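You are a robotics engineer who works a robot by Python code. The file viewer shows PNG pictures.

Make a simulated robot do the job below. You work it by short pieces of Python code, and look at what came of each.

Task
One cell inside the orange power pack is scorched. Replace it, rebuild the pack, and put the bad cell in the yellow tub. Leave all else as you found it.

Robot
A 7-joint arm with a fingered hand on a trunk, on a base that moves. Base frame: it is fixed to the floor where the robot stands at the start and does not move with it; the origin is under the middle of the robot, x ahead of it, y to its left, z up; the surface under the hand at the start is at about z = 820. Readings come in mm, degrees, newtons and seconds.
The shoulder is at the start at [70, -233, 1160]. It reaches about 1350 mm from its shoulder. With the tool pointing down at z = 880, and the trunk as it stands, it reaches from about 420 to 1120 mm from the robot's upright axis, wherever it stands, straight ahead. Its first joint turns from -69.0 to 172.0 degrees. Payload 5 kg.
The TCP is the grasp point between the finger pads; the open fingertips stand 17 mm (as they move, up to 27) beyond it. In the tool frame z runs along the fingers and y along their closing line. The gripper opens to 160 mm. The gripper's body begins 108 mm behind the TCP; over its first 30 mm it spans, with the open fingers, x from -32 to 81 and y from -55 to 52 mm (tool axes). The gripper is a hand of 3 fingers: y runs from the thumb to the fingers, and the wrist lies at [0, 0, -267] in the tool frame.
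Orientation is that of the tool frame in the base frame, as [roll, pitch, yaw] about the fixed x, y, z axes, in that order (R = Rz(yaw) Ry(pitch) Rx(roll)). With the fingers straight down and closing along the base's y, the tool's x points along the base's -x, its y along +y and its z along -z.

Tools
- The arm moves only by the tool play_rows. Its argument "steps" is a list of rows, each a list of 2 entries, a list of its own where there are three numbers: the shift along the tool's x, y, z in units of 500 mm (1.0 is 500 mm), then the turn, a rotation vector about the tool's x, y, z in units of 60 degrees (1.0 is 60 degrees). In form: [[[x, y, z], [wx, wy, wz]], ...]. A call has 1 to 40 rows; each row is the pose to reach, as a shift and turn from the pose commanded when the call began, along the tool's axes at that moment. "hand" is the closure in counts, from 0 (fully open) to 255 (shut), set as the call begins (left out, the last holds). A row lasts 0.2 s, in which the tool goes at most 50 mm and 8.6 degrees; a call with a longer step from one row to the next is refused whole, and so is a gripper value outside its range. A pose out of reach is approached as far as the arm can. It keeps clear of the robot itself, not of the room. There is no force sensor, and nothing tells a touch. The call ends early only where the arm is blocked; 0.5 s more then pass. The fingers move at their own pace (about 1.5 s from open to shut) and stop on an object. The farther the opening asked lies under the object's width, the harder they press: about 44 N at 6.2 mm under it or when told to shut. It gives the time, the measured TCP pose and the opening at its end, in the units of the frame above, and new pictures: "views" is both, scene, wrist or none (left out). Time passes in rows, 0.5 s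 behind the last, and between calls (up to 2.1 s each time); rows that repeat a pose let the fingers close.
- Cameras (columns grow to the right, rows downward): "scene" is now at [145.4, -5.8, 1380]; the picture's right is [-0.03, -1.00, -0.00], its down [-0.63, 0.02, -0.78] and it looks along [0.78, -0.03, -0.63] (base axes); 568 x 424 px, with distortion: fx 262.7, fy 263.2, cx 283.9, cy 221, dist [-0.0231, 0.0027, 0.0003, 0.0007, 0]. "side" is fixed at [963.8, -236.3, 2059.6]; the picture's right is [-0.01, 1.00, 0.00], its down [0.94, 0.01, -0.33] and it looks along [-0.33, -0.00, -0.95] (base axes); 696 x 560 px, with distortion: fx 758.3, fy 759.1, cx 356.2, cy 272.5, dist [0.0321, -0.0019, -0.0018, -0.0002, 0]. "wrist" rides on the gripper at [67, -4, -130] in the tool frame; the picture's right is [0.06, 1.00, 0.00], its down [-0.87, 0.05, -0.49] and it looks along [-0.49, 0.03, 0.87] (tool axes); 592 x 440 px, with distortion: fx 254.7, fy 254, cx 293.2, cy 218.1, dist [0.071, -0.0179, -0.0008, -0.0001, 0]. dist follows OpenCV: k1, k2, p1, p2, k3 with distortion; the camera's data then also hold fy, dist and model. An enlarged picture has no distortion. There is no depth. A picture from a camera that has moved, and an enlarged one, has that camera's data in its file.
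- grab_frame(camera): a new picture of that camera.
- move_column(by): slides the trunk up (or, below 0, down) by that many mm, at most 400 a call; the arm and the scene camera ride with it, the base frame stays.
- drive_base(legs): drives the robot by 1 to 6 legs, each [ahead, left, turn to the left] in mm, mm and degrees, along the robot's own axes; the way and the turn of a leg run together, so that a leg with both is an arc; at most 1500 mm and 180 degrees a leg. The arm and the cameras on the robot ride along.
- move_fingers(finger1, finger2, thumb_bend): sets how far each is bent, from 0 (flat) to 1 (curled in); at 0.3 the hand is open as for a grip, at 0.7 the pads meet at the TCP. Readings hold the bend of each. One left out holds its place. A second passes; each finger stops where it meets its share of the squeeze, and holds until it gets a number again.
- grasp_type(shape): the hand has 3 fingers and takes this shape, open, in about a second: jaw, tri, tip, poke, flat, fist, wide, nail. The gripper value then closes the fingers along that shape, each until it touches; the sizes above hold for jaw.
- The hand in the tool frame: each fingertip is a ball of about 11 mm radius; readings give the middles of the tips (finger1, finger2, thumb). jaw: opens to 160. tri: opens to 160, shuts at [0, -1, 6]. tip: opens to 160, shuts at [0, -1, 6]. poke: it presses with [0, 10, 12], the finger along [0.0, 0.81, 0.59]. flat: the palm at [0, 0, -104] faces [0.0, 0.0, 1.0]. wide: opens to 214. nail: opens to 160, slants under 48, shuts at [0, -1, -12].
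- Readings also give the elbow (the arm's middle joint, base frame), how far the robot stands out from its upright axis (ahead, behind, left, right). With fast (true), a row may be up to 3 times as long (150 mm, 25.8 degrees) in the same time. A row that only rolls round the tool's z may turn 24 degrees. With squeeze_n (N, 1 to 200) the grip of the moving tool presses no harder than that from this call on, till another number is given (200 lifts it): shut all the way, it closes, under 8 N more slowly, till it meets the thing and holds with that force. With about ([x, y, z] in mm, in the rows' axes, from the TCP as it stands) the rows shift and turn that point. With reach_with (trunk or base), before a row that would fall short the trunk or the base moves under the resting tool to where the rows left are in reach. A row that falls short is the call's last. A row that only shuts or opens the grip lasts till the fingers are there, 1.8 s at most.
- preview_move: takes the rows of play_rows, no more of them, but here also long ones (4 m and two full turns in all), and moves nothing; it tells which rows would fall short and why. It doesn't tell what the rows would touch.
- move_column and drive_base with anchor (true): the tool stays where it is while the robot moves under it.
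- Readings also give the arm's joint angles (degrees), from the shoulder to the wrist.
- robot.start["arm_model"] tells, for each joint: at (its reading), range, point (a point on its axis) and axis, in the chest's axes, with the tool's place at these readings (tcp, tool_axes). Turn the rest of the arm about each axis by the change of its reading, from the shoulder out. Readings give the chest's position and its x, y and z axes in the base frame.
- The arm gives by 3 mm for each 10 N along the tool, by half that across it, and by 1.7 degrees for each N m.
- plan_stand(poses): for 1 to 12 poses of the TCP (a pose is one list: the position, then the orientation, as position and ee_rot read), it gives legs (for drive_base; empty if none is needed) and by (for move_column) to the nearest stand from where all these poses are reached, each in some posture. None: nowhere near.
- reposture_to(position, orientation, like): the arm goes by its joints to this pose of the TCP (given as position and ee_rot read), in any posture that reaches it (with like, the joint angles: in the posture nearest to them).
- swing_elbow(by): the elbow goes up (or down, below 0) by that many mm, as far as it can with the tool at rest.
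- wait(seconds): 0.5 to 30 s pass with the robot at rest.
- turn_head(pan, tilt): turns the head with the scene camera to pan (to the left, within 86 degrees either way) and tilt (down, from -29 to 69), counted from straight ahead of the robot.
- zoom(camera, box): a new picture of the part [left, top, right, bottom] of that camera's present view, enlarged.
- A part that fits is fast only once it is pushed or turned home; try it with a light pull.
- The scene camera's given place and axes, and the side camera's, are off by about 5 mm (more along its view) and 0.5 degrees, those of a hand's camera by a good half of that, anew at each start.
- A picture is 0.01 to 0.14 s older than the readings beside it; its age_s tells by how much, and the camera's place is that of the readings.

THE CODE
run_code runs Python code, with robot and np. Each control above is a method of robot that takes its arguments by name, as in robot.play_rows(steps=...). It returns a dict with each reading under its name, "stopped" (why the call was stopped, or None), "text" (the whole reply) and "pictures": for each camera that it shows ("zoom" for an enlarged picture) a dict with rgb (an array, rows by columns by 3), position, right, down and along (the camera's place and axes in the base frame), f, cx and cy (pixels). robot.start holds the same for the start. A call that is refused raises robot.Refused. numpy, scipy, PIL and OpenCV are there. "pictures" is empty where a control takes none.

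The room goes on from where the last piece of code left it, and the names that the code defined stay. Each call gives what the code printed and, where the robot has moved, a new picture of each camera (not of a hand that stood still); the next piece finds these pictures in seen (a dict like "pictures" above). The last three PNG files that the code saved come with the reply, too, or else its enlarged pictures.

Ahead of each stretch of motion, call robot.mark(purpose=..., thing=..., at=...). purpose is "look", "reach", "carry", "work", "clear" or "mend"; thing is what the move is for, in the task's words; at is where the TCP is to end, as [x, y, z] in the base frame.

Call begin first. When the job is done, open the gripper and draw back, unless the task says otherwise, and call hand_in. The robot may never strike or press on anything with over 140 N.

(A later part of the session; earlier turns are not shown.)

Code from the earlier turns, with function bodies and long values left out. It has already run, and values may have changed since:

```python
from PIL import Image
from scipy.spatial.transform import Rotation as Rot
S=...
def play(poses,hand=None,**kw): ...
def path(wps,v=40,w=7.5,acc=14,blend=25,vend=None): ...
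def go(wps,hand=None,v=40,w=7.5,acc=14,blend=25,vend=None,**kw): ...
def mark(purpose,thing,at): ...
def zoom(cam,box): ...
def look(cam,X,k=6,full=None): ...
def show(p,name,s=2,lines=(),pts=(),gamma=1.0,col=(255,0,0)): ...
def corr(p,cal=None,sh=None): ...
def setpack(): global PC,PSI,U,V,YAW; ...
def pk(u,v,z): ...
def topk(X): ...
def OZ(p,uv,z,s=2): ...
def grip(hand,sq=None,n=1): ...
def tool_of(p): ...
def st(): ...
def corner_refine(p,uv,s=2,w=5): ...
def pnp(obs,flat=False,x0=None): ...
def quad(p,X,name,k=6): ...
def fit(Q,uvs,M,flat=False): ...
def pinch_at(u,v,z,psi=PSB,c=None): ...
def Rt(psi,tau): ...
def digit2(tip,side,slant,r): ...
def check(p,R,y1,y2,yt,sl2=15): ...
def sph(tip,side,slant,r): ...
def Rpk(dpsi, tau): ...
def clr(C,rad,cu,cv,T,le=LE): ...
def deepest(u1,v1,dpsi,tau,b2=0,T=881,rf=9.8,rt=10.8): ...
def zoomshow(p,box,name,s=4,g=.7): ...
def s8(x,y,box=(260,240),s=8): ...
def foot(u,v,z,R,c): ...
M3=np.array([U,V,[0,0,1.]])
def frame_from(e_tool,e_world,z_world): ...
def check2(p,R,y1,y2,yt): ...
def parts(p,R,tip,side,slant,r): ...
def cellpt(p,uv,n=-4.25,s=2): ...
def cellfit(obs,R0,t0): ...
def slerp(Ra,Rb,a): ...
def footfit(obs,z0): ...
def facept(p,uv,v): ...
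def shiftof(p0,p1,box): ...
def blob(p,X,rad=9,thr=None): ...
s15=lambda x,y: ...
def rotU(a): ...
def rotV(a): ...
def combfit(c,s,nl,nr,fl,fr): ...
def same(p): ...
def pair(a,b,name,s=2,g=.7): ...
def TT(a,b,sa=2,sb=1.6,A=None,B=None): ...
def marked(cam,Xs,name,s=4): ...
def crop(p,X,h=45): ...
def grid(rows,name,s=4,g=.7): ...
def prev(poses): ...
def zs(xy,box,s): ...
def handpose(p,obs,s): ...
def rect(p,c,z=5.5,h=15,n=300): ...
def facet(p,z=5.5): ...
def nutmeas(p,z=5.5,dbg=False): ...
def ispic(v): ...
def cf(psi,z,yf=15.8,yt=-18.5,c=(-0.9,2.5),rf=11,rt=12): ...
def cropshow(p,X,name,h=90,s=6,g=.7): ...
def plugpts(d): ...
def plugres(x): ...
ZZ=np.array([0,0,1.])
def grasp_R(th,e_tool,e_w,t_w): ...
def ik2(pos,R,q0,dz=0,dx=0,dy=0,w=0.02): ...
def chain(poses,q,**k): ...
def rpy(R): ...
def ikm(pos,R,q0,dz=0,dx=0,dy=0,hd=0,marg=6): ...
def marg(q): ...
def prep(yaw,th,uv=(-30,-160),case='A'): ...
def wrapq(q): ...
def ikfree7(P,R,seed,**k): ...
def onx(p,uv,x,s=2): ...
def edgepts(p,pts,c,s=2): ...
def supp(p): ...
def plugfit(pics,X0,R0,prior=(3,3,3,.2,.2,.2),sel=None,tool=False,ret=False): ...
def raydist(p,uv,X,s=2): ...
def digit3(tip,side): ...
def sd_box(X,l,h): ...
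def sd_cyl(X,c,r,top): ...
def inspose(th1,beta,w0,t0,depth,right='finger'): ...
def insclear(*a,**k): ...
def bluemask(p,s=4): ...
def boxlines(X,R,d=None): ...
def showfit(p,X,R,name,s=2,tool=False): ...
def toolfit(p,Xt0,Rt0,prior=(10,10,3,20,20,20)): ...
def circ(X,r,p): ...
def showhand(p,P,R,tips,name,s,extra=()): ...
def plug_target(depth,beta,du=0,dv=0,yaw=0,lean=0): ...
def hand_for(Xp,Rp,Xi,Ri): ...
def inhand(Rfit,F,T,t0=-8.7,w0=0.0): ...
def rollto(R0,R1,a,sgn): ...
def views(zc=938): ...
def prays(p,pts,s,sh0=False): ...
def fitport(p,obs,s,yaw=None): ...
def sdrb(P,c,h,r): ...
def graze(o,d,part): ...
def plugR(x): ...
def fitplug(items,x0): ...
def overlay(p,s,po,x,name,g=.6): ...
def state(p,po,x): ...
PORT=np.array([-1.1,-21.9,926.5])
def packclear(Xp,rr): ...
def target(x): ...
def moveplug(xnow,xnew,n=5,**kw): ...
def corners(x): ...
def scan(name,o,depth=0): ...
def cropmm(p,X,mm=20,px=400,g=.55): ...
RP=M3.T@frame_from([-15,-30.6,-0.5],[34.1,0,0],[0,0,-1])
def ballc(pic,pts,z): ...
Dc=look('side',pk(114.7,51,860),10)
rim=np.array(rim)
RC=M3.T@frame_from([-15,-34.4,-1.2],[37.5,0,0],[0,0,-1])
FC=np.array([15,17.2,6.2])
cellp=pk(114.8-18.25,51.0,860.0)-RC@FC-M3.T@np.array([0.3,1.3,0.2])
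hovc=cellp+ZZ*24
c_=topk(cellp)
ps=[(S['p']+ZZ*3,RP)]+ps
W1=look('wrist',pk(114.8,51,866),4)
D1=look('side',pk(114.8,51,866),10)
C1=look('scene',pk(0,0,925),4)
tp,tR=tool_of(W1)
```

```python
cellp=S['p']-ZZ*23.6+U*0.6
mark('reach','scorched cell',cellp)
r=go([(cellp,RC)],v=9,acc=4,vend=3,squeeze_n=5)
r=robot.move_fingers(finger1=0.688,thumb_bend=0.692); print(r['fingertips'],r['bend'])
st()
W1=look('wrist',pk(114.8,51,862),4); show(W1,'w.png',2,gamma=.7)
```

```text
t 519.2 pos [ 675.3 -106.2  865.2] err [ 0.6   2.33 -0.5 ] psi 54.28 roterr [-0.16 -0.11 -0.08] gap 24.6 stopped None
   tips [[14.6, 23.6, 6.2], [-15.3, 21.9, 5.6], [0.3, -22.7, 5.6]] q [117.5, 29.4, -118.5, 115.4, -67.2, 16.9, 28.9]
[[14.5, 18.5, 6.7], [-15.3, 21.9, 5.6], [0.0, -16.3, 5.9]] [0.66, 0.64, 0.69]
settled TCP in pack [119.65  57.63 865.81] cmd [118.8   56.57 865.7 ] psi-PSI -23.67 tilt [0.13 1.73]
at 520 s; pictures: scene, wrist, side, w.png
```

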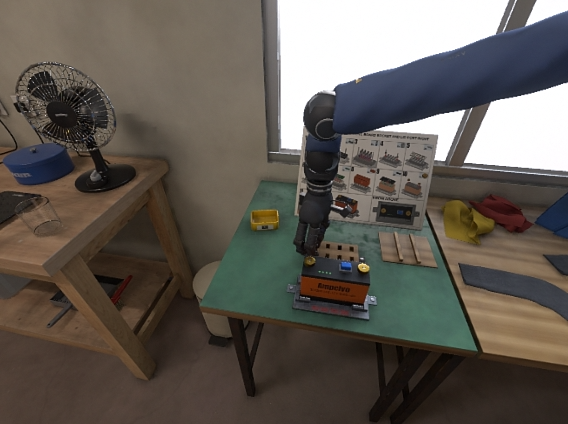

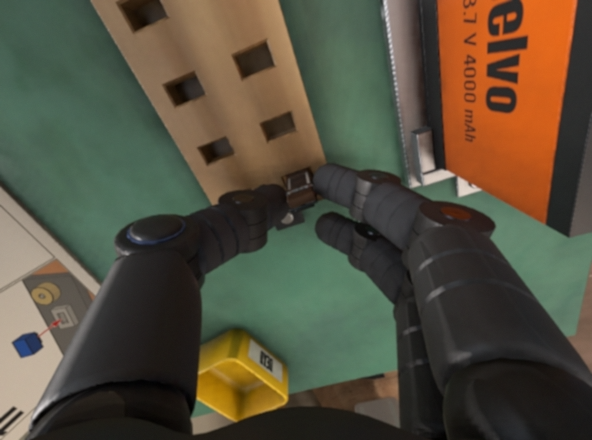

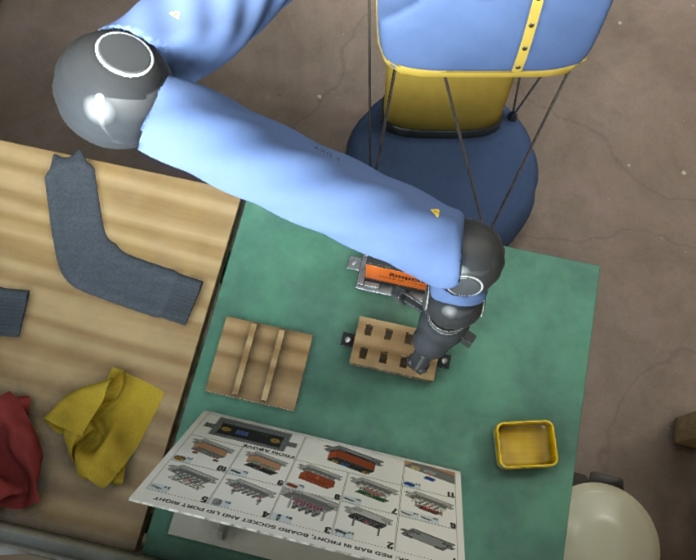

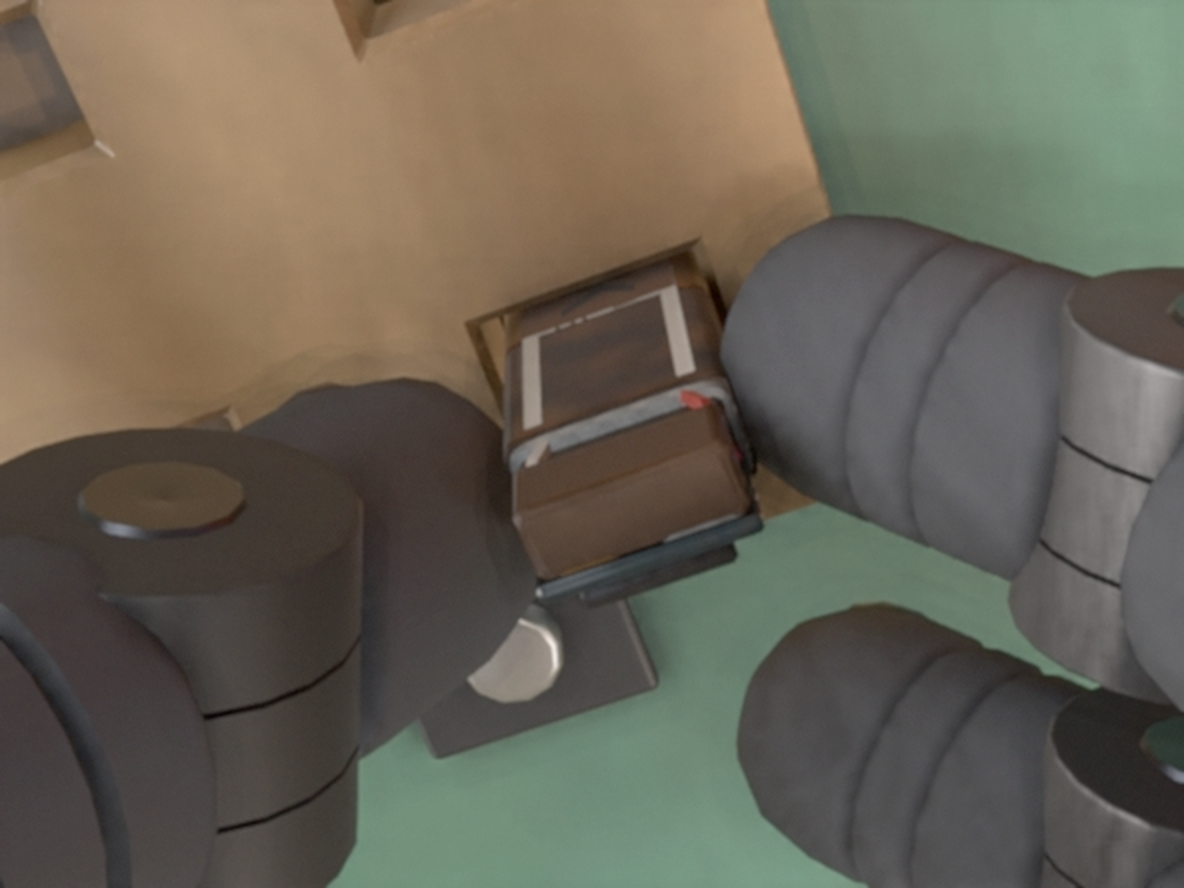

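```python
TC=rim.mean(0); ya=np.radians(14.9); A_=np.array([np.cos(ya),np.sin(ya),0]); B_=np.array([-np.sin(ya),np.cos(ya),0])
def tubsd(Xp):
    q=np.c_[(Xp-TC)@A_,(Xp-TC)@B_]; rr=11; d=np.abs(q)-np.array([34.75,44.85])+rr
    s=np.linalg.norm(np.maximum(d,0),axis=1)+np.minimum(d.max(1),0)-rr
    w=np.c_[np.abs(s+1.6)-1.6,Xp[:,2]-854.5]; wall=np.linalg.norm(np.maximum(w,0),axis=1)+np.minimum(w.max(1),0)
    return np.minimum(wall,Xp[:,2]-822.5)
Mid=np.array([7.25,1.1,6.3]); axT=RC.T@(-ZZ); footT=Mid+axT*34
def tubpose(roll,lean,da,db,dz=1.5):
    Rz=Rot.from_euler('z',roll,degrees=True).as_matrix(); n=Rz@np.array([0,1.,0]); e=Rz@np.array([1.,0,0])
    Rl=Rot.from_rotvec(e*np.radians(lean)).as_matrix(); R=M3.T@Rl@Rz@M3@RC
    foot=np.r_[(TC+n*da+e*db)[:2],822.5+4.25*np.sin(np.radians(lean))+dz]
    return pk(*foot)-R@footT,R
def handclear(p_,R_,y1=18.5,yt=-16.3,y2=21.9):
    out=[]
    for t,sd in (((14.5,y1,6.5),1),((-15,y2,5.6),1),((0,yt,5.5),-1)):
        Xt,rr=digit3(t,sd); Xw=(p_+Xt@R_.T-pk(0,0,0))@M3.T; out.append((tubsd(Xw)-rr).min())
    return np.array(out)
res=[]
for roll in (-45,-55,-65,-75):
  for lean in (20,25,30,35,40):
    best=None
    for da in (18,20,22):
      for db in (-6,-3,0,3,6):
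        p_,R_=tubpose(roll,lean,da,db); c=np.minimum(handclear(p_,R_),handclear(p_,R_,23,-23,23))
        if best is None or c.min()>best[0]: best=(c.min(),da,db,c.round(1))
    print(roll,lean,best[1:],end=' | ')
  print()
p_,R_=tubpose(-75,30,22,0); print(topk(p_),(M3@R_).round(2),topk(p_+R_@Mid),topk(p_+R_@footT))
```

```text
-45 20 (18, -3, array([4.3, 3. , 5.7])) | -45 25 (18, -3, array([5.4, 6.3, 5.1])) | -45 30 (20, -6, array([3.2, 8. , 3.1])) | -45 35 (22, -6, array([3. , 9. , 0.3])) | -45 40 (22, -3, array([ 5. , 12.8, -0.5])) | 
-55 20 (18, -3, array([3.4, 1.4, 7.2])) | -55 25 (18, -3, array([4.2, 4.5, 5.4])) | -55 30 (20, -3, array([3.9, 6.3, 3. ])) | -55 35 (22, -6, array([1.3, 8.7, 1.6])) | -55 40 (18, -6, array([ 2.4, 13.6, -0.5])) | 
-65 20 (18, -6, array([0.4, 0.6, 8.9])) | -65 25 (18, -3, array([3.8, 3. , 5.1])) | -65 30 (20, -3, array([3.3, 4.7, 3.3])) | -65 35 (22, -3, array([2.7, 6.1, 1.3])) | -65 40 (20, -6, array([0.1, 9.9, 0.7])) | 
-75 20 (22, 0, array([6.8, 2.3, 3.7])) | -75 25 (22, 0, array([6.4, 1.4, 3. ])) | -75 30 (18, -3, array([3.4, 3.8, 4.6])) | -75 35 (22, -3, array([2.7, 4.2, 2.7])) | -75 40 (22, -3, array([1.7, 6.4, 0.2])) | 
[250.87 227.2  864.02] [[-0.88  0.08  0.47]
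 [ 0.18  0.97  0.16]
 [-0.45  0.23 -0.87]] [247.59 230.57 855.57] [264.01 234.97 826.12]
at 520 s; pictures: none, as the robot has not moved
```

```python
for a in ((-45,25,20,-3),(-45,25,21,-2),(-45,24,20,-1),(-40,25,20,-3),(-40,25,19,-2)):
    p_,R_=tubpose(*a); print(a,np.minimum(handclear(p_,R_),handclear(p_,R_,23,-23,23)).round(1))
pT,RT=tubpose(-42,25,20,-2); pT=pT-M3.T@np.array([0.3,1.2,0.3])
p0=S['p'].copy()
Rm=RC@Rot.from_rotvec(Rot.from_matrix(RC.T@RT).as_rotvec()*0.9).as_matrix()
above=pT+ZZ*22
ps=path([(p0+ZZ*50,RC),(pk(*(topk(pT)*[1,1,0]+[-6,-8,918])),Rm),(above,RT)],v=36,w=8,acc=8,vend=6,blend=18); print(len(ps))
for i,(p_,R_) in enumerate(ps):
    f=topk(p_+R_@footT); print(i,topk(p_).round(0),'foot',f.round(1),'tub',tubsd(f[None]).round(0),handclear(p_,R_).round(0))
prev(ps+[(pT,RT)])
```

```text
(-45, 25, 20, -3) [4.6 5.4 5.6]
(-45, 25, 21, -2) [4.9 4.9 4.8]
(-45, 24, 20, -1) [5.8 4.4 4.8]
(-40, 25, 20, -3) [5.1 6.9 4.7]
(-40, 25, 19, -2) [6.4 7.3 5. ]
13
0 [119.  57. 871.] foot [114.7  50.4 830.9] tub [8.] [29. 30. 28.]
1 [119.  57. 884.] foot [114.7  50.4 844. ] tub [21.] [42. 43. 41.]
2 [119.  57. 905.] foot [115.3  51.2 864.8] tub [42.] [63. 64. 62.]
3 [132.  74. 916.] foot [128.2  70.1 875.5] tub [53.] [73. 75. 73.]
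4 [153. 102. 916.] foot [149.5 100.8 875.6] tub [53.] [73. 77. 73.]
5 [174. 130. 917.] foot [171.3 131.7 875.9] tub [53.] [73. 72. 72.]
6 [194. 158. 917.] foot [193.4 162.6 876.5] tub [40.] [62. 55. 53.]
7 [214. 185. 917.] foot [214.6 191.6 877.1] tub [23.] [47. 50. 41.]
8 [230. 207. 918.] foot [232.4 215.5 877.8] tub [29.] [41. 56. 40.]
9 [242. 223. 913.] foot [245.3 232.6 873.9] tub [34.] [39. 52. 39.]
10 [247. 230. 900.] foot [251.1 240.2 861. ] tub [22.] [31. 39. 28.]
11 [249. 232. 891.] foot [253.4 243.1 851.5] tub [18.] [23. 29. 18.]
12 [250. 233. 887.] foot [254.4 244.3 847.5] tub [16.] [20. 26. 14.]
every row is in reach
fingertips at the last pose, as now bent (base frame): [[824.0, 54.0, 858.0], [850.0, 63.0, 871.0], [846.0, 25.0, 858.0]]
at 520 s; pictures: scene, wrist, side
```

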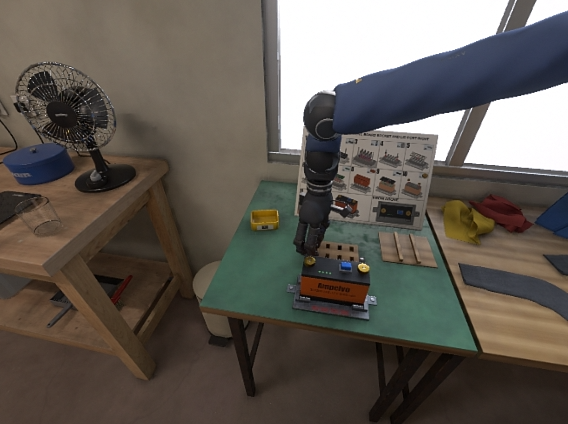

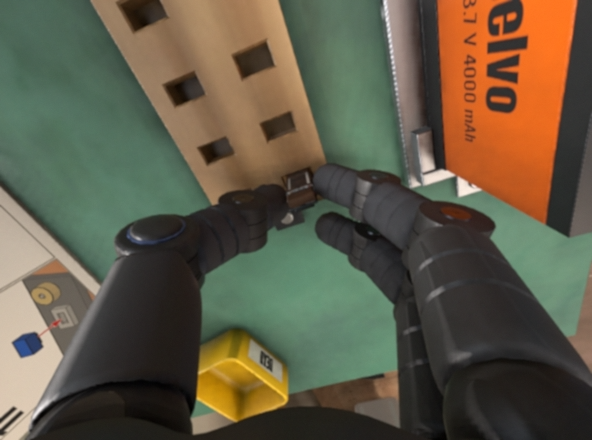

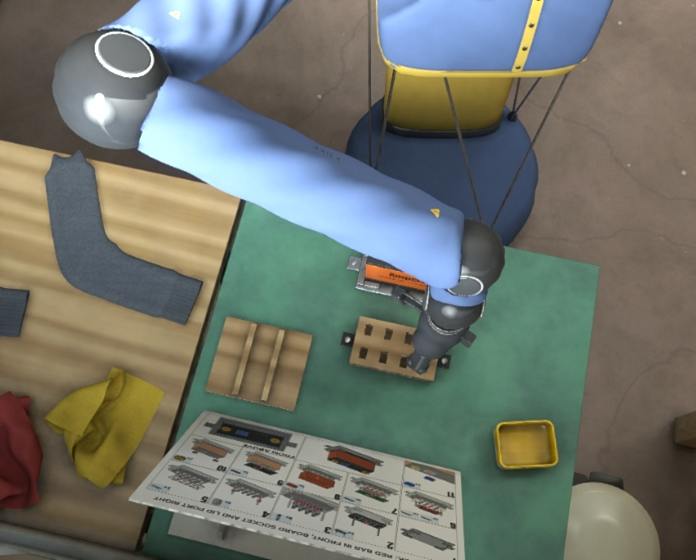

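```python
mark('carry','scorched cell',pT)
Wg=zoom('wrist',[226,135,374,245])
r=play([(p0+ZZ*d,RC) for d in (2,6,12,19,25)])
W1=zoom('wrist',[226,135,374,245])
im=Image.new('RGB',(1184,444)); im.paste(Image.fromarray(Wg['rgb']),(0,0)); im.paste(Image.fromarray(W1['rgb']),(592,0)); im=im.point(lambda x:255*(x/255)**.7); im.save('cmp.png')
```

```text
t 521.9 pos [ 674.2 -106.3  891.5] err [-0.5   2.23  0.8 ] psi 54.28 roterr [-0.22 -0.19 -0.08] gap 20.1 stopped None
   tips [[15.1, 18.1, 7.5], [-15.3, 21.9, 5.6], [0.7, -13.3, 5.1]] q [119.5, 29.5, -117.8, 115.5, -68.0, 19.1, 28.9]
at 522 s; pictures: scene, wrist, side, cmp.png
```

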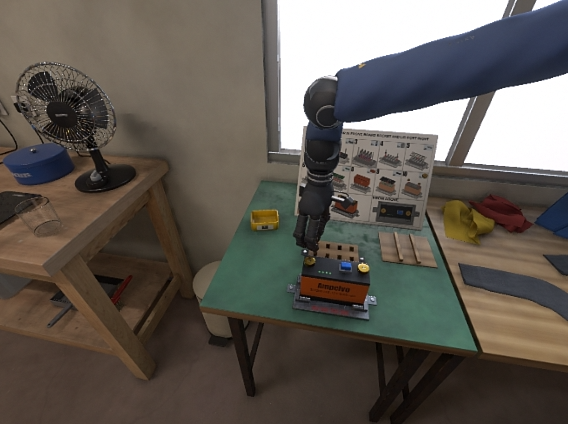

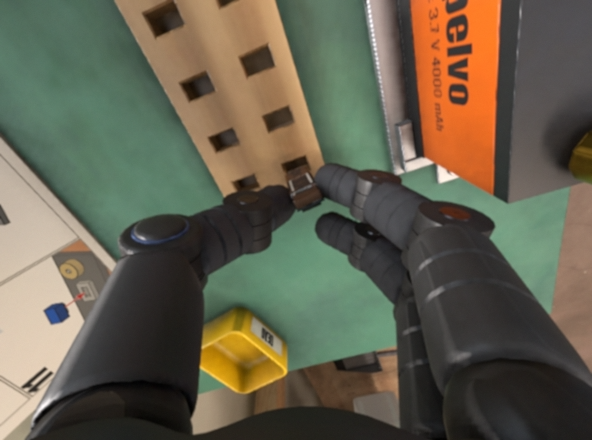

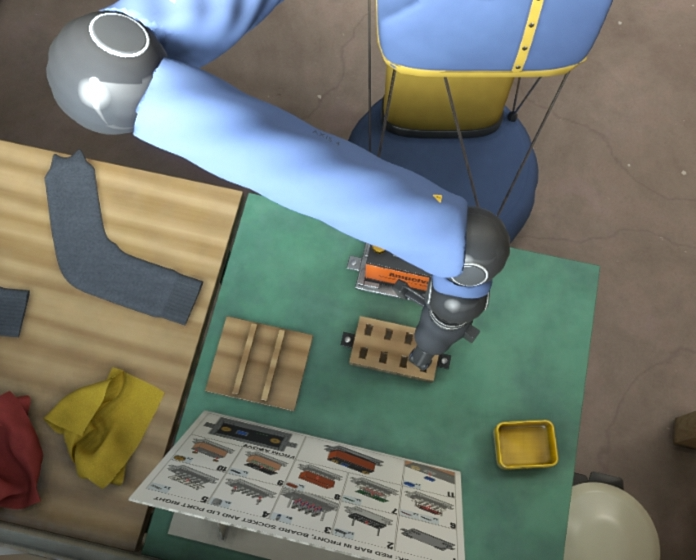

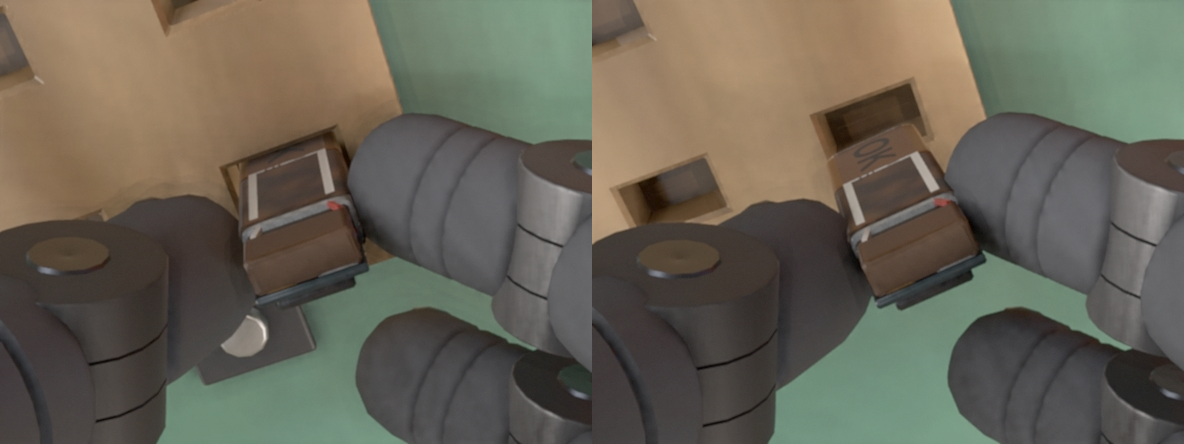

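```python
W1=zoom('wrist',[263,155,337,210]); show(W1,'w.png',2,gamma=.6)
C1=look('scene',pk(114.8,51,875),6); cropshow(C1,pk(114.8,51,875),'c.png',110,5,g=.6)
D1=look('side',pk(114.8,51,866),10); show(D1,'d.png',1.5,gamma=.7)
```

```text
at 522 s; pictures: w.png, c.png, d.png
```

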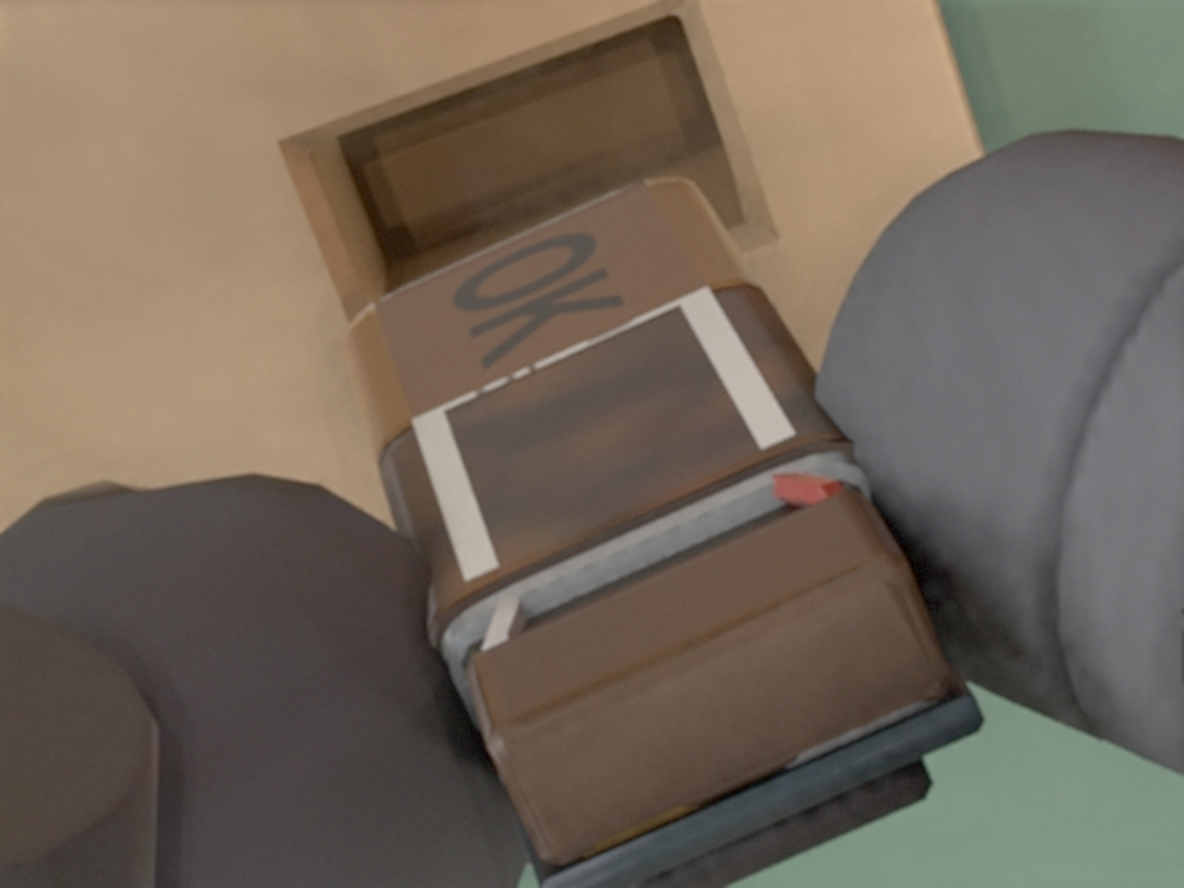

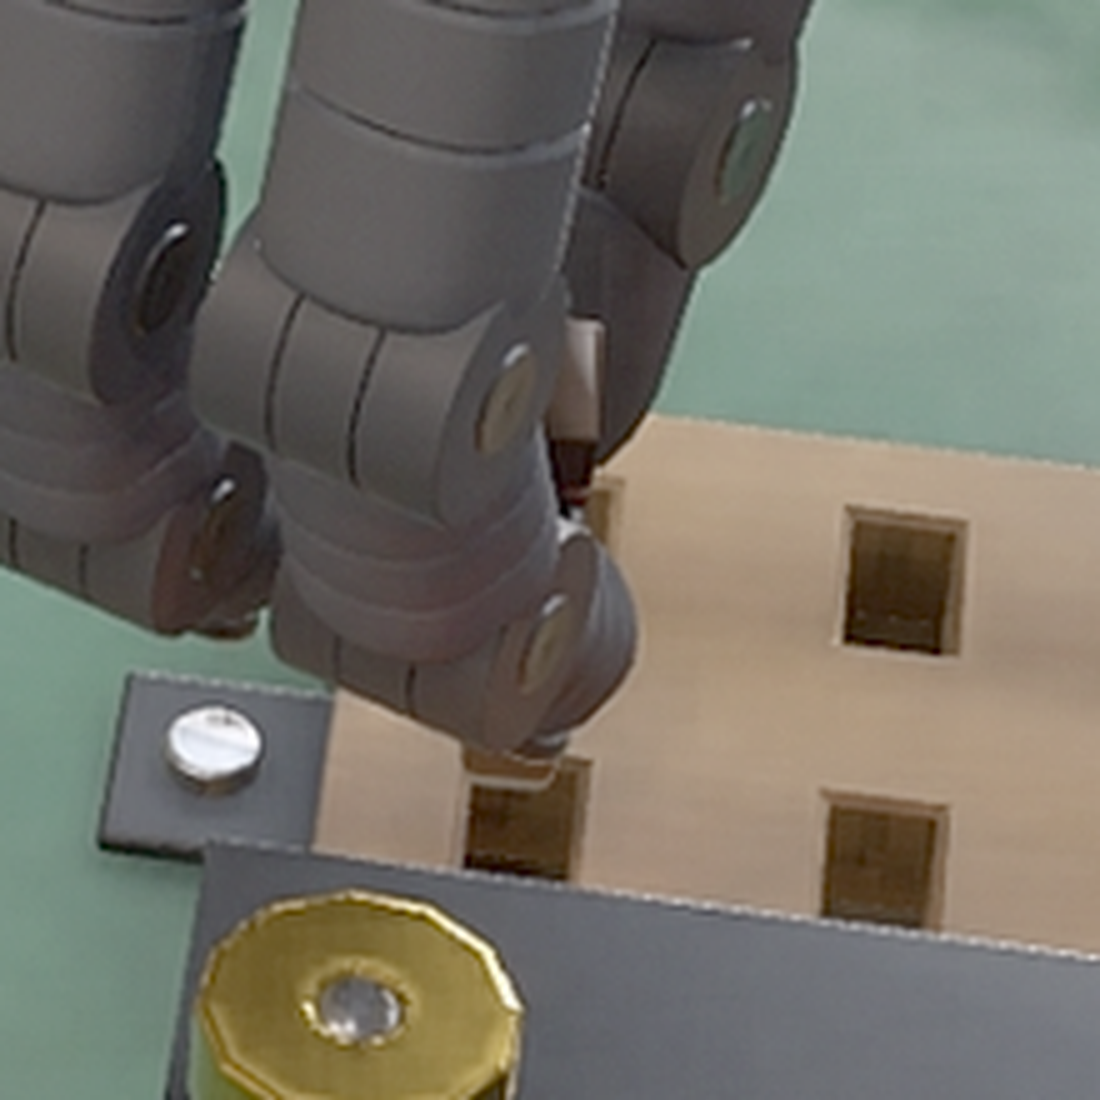

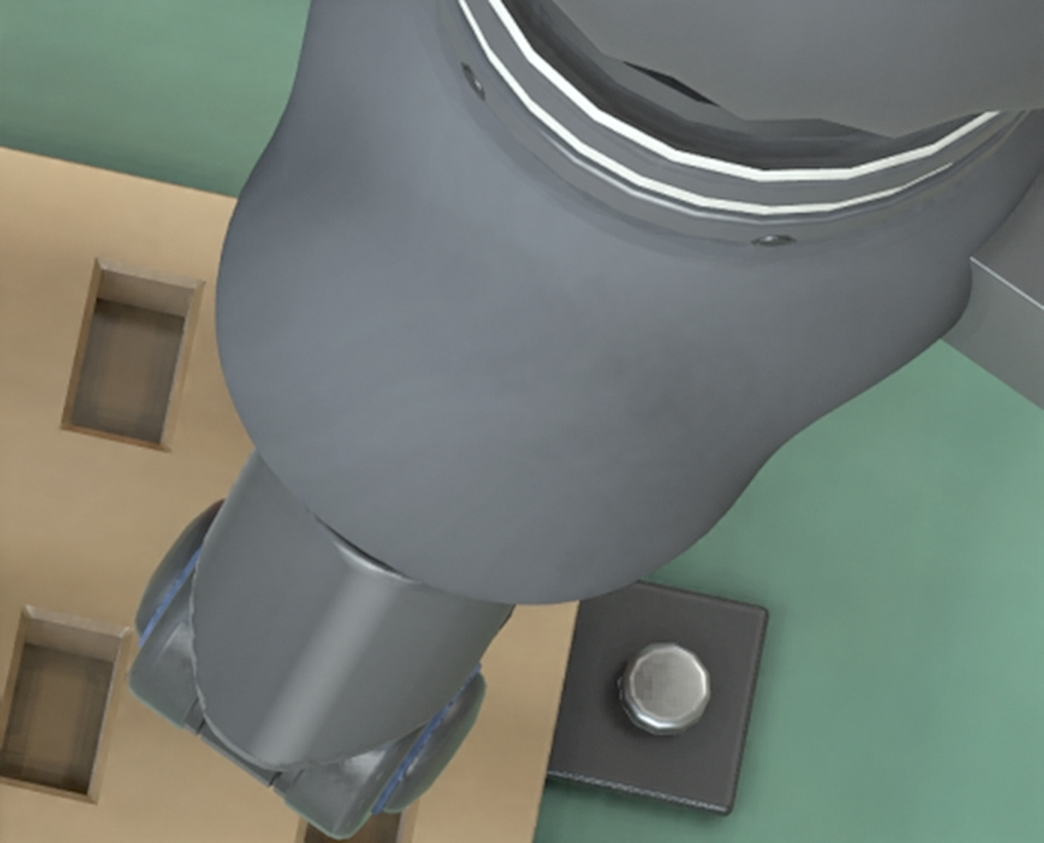

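```python
ob=[(W1,(465,580),'lft',2),(W1,(795,433),'lnt',2),(W1,(708,287),'lnb',2),(W1,(412,419),(5.84,-4.25,-33.0),2),(W1,(977,710),'pN',2),(W1,(545,884),'pF',2),(W1,(527,272),'O',2)]
Rc_,tc_,e=cellfit(ob,M3.T,pk(114.8,50,900)); print(topk(tc_),np.degrees(Rot.from_matrix(M3@Rc_).as_rotvec()),e)
tp,tR=tool_of(W1)
for nm,t in (('f1',[15.1,18.1,7.5]),('th',[0.7,-13.3,5.1])): print(nm,Rc_.T@(tp+tR@np.array(t)-tc_))
foot2=tR.T@(tc_+Rc_@[0,0,-48.4]-tp); print(foot2,footT,topk(tp+tR@foot2))
box=[np.array([tc_+Rc_@np.array(q) for q in L_]) for L_ in ([(8.2,-4.25,-9),(-8.2,-4.25,-9),(-8.2,-4.25,-48.4),(8.2,-4.25,-48.4),(8.2,-4.25,-9)],[(8.2,4.25,-9),(-8.2,4.25,-9),(-8.2,4.25,-48.4),(8.2,4.25,-48.4),(8.2,4.25,-9)])]
show(corr(W1),'w.png',2,lines=box,gamma=.6)
z=cropshow(C1,pk(114.8,51,875),'c.png',110,5,g=.6); show(corr(z),'c.png',5,lines=box,gamma=.6)
```

```text
[110.    51.23 903.57] [ 0.57 -6.1   2.59] 0.8466073045500693
f1 [-16.48   1.38 -18.16]
th [ 18.06   0.47 -20.51]
[ 7.02 -0.75 35.21] [ 6.82  0.1  40.28] [115.14  51.83 855.45]
at 522 s; pictures: w.png, c.png
```

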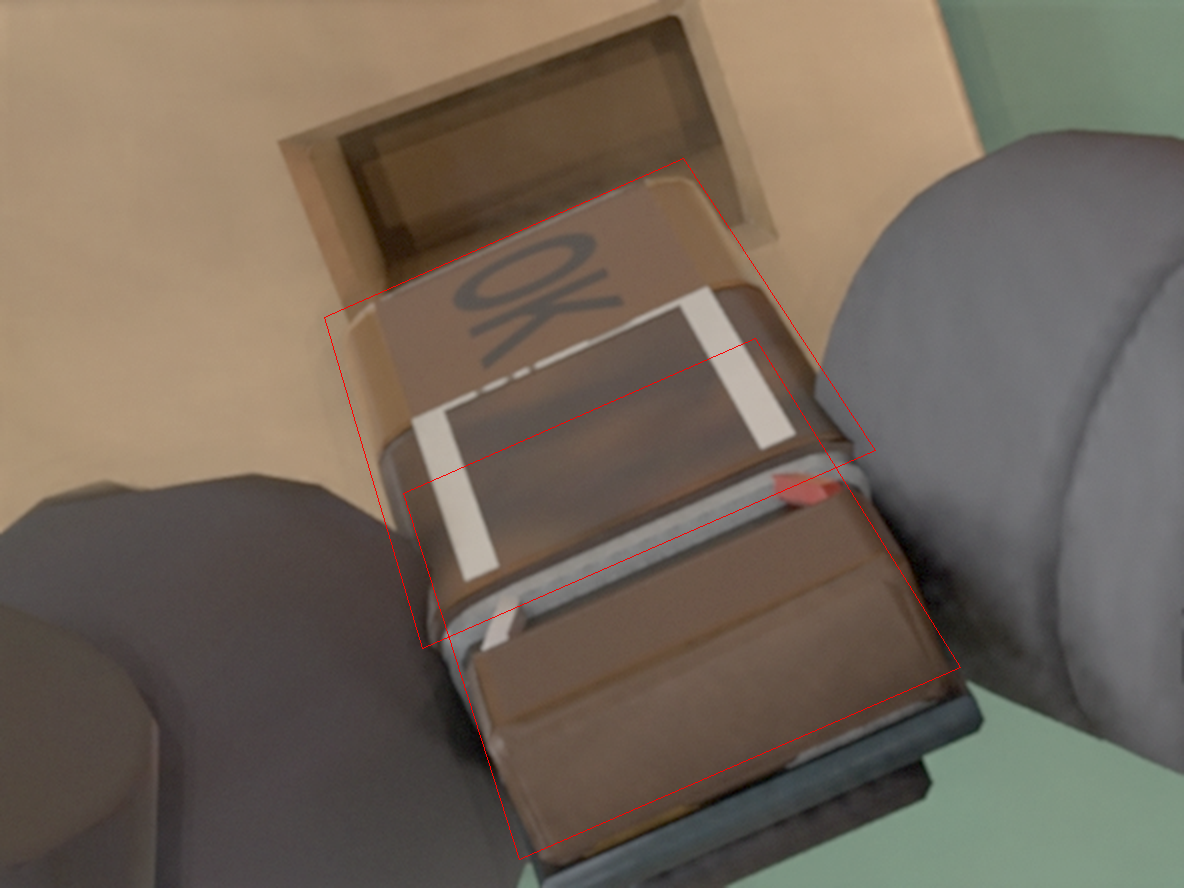

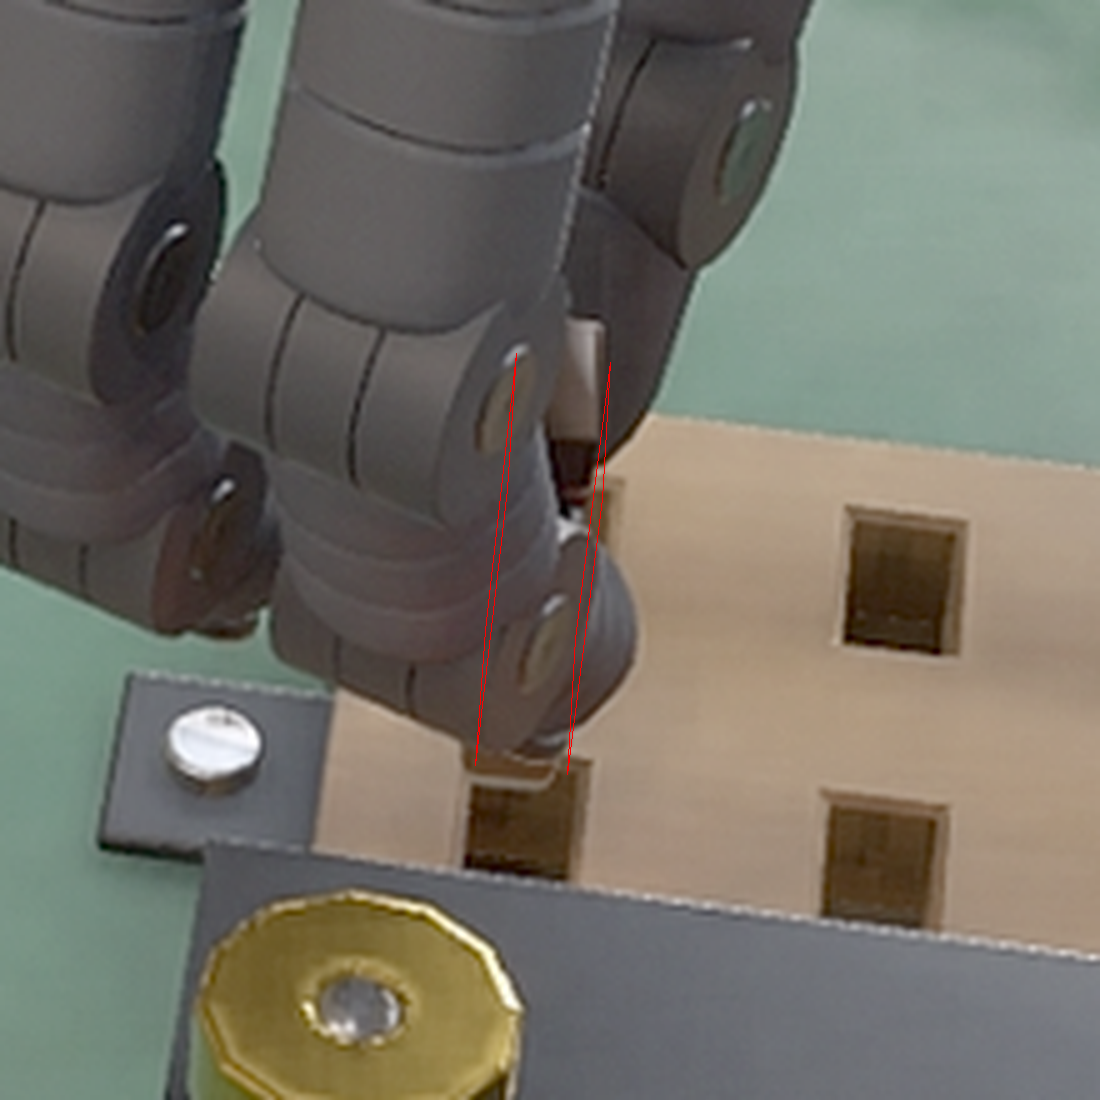

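```python
ps=path([(p0+ZZ*50+(pT-p0)*[.06,.06,0],RC),(pk(*(topk(pT)*[1,1,0]+[-6,-8,918])),Rm),(pT+ZZ*14,RT)],v=32,w=7.5,acc=8,vend=5,blend=18); print(len(ps))
print([float(topk(p_+R_@footT)[2].round()) for p_,R_ in ps],[handclear(p_,R_).min().round() for p_,R_ in ps])
mark('carry','scorched cell',pT)
r=play(ps)
st()
W1=zoom('wrist',[196,118,396,266]); show(W1,'w.png',2,gamma=.7)
C1=look('scene',pk(*TC),6); show(C1,'c.png',2,gamma=.7)
D1=look('side',pk(*TC),6); show(D1,'d.png',1.5,gamma=.7)
```

```text
13
[855.0, 867.0, 875.0, 876.0, 876.0, 876.0, 877.0, 878.0, 877.0, 865.0, 851.0, 843.0, 839.0] [np.float64(52.0), np.float64(64.0), np.float64(72.0), np.float64(73.0), np.float64(73.0), np.float64(57.0), np.float64(44.0), np.float64(40.0), np.float64(40.0), np.float64(32.0), np.float64(19.0), np.float64(11.0), np.float64(9.0)]
t 524.8 pos [839.4  35.9 880. ] err [-0.31 -0.81  1.47] psi 15.17 roterr [ 0.24 -0.18  0.09] gap 20.1 stopped None
   tips [[15.2, 18.5, 7.6], [-15.3, 21.9, 5.6], [0.7, -13.3, 5.1]] q [108.6, 25.7, -110.3, 104.1, -54.3, -2.7, 66.2]
settled TCP in pack [248.85 234.37 878.99] cmd [249.82 233.09 878.53] psi-PSI -62.89 tilt [ 16.66 -18.9 ]
at 525 s; pictures: scene, wrist, side, w.png, c.png, d.png
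```

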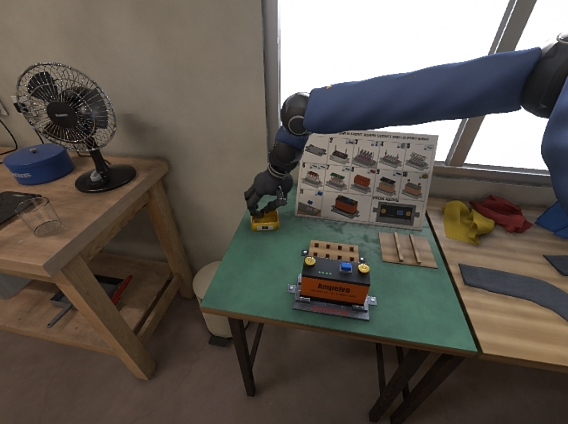

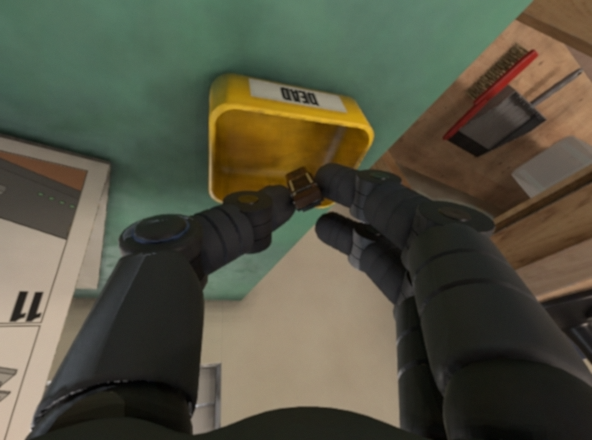

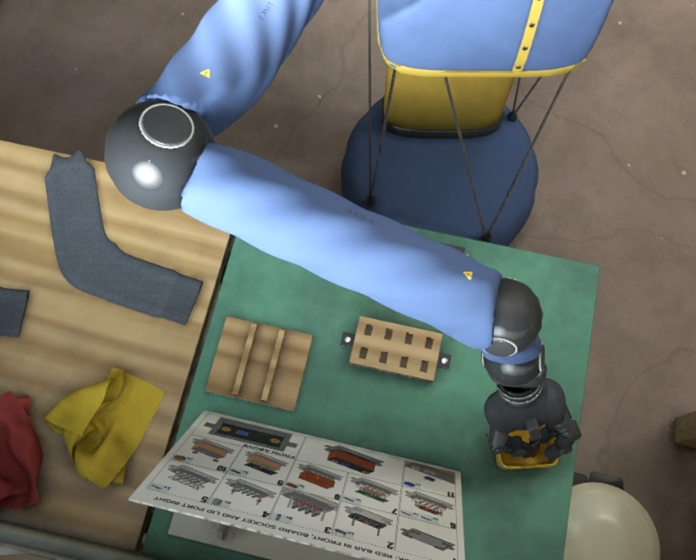

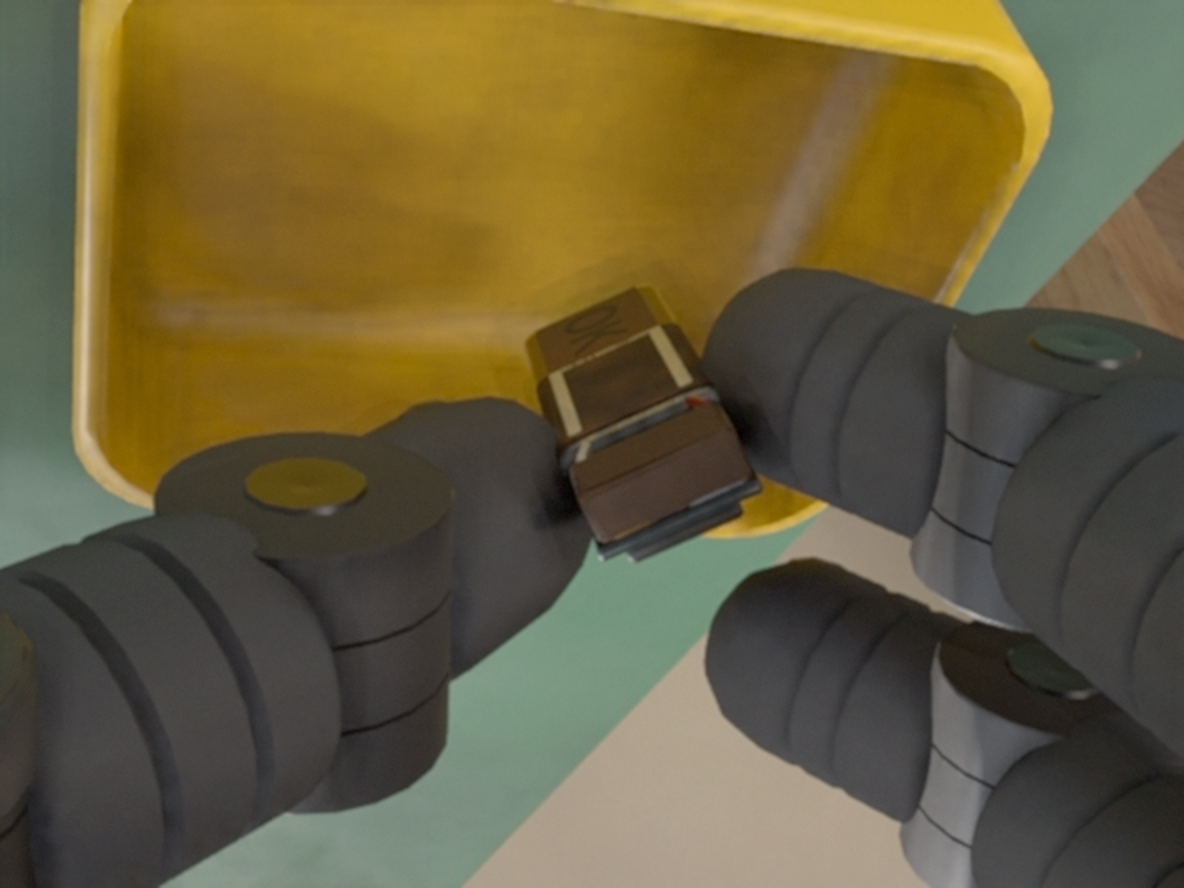

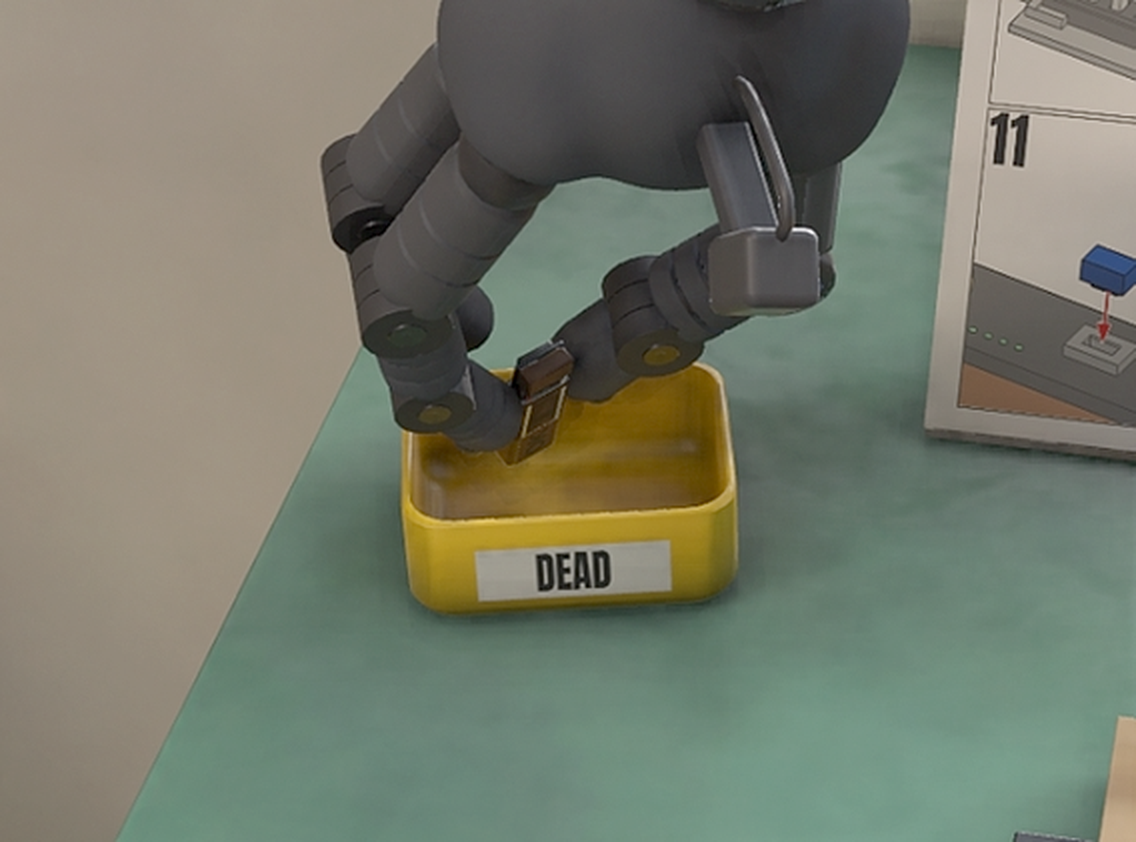

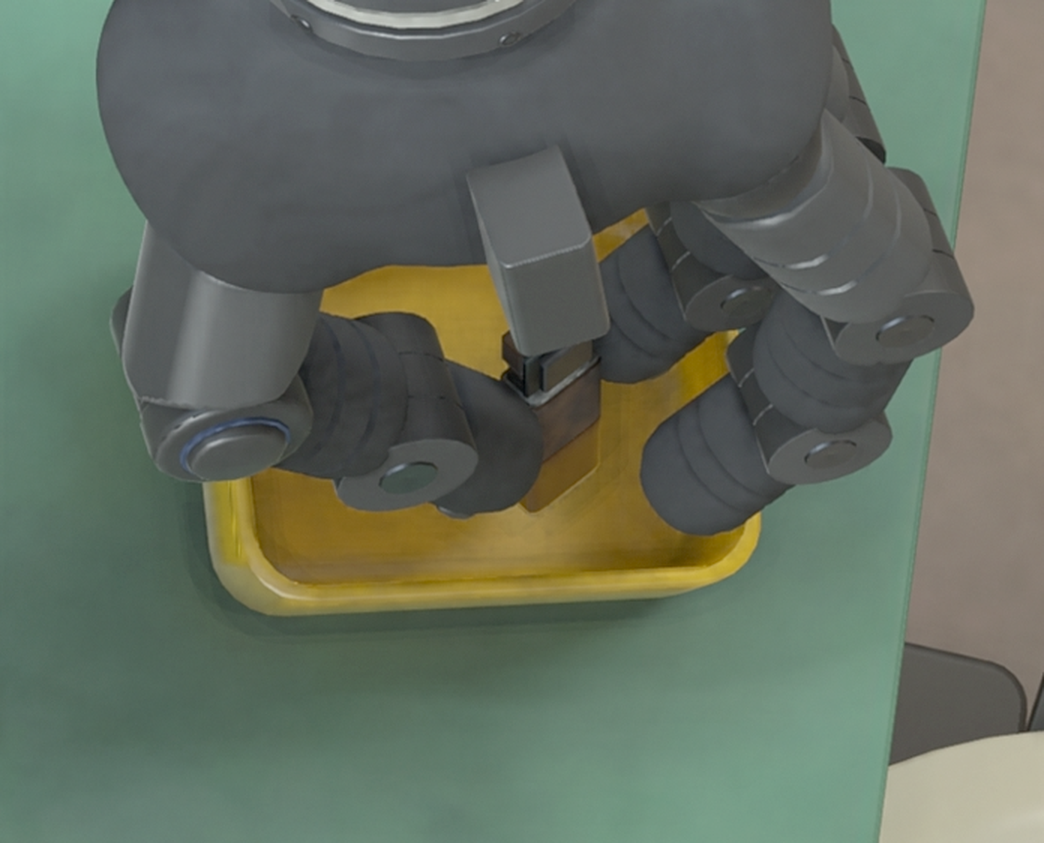

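```python
pT2=pT-ZZ*1.2
mark('carry','scorched cell',pT2)
r=go([(pT2,RT)],v=6,acc=3,vend=1.5)
C0_=look('scene',pk(*TC),6); show(C0_,'c0.png',2,gamma=.7)
mark('clear','scorched cell',pT2)
r=grip(220,200)
st()
W1=zoom('wrist',[176,70,416,248]); show(W1,'w.png',2,gamma=.7)
D1=look('side',pk(*TC),6); show(D1,'d.png',1.5,gamma=.7)
```

```text
t 526.1 pos [840.   37.2 864.2] err [0.29 0.49 0.87] psi 15.17 roterr [ 0.24 -0.18  0.09] gap 19.8 stopped None
   tips [[15.2, 18.5, 7.6], [-15.3, 21.9, 5.6], [-0.4, -12.1, 3.7]] q [107.4, 25.6, -110.6, 104.0, -53.8, -3.8, 65.8]
t 527.3 pos [840.1  37.3 864. ] err [0.39 0.59 0.67] psi 15.17 roterr [ 0.24 -0.18  0.09] gap 21.6 stopped None
   tips [[15.0, 21.8, 7.1], [-15.3, 21.9, 5.6], [0.2, -22.2, 5.6]] q [107.4, 25.6, -110.6, 104.0, -53.7, -3.8, 65.8]
settled TCP in pack [248.76 235.   861.96] cmd [249.82 233.09 863.33] psi-PSI -62.74 tilt [ 16.82 -18.84]
at 527 s; pictures: scene, wrist, side, c0.png, w.png, d.png
```

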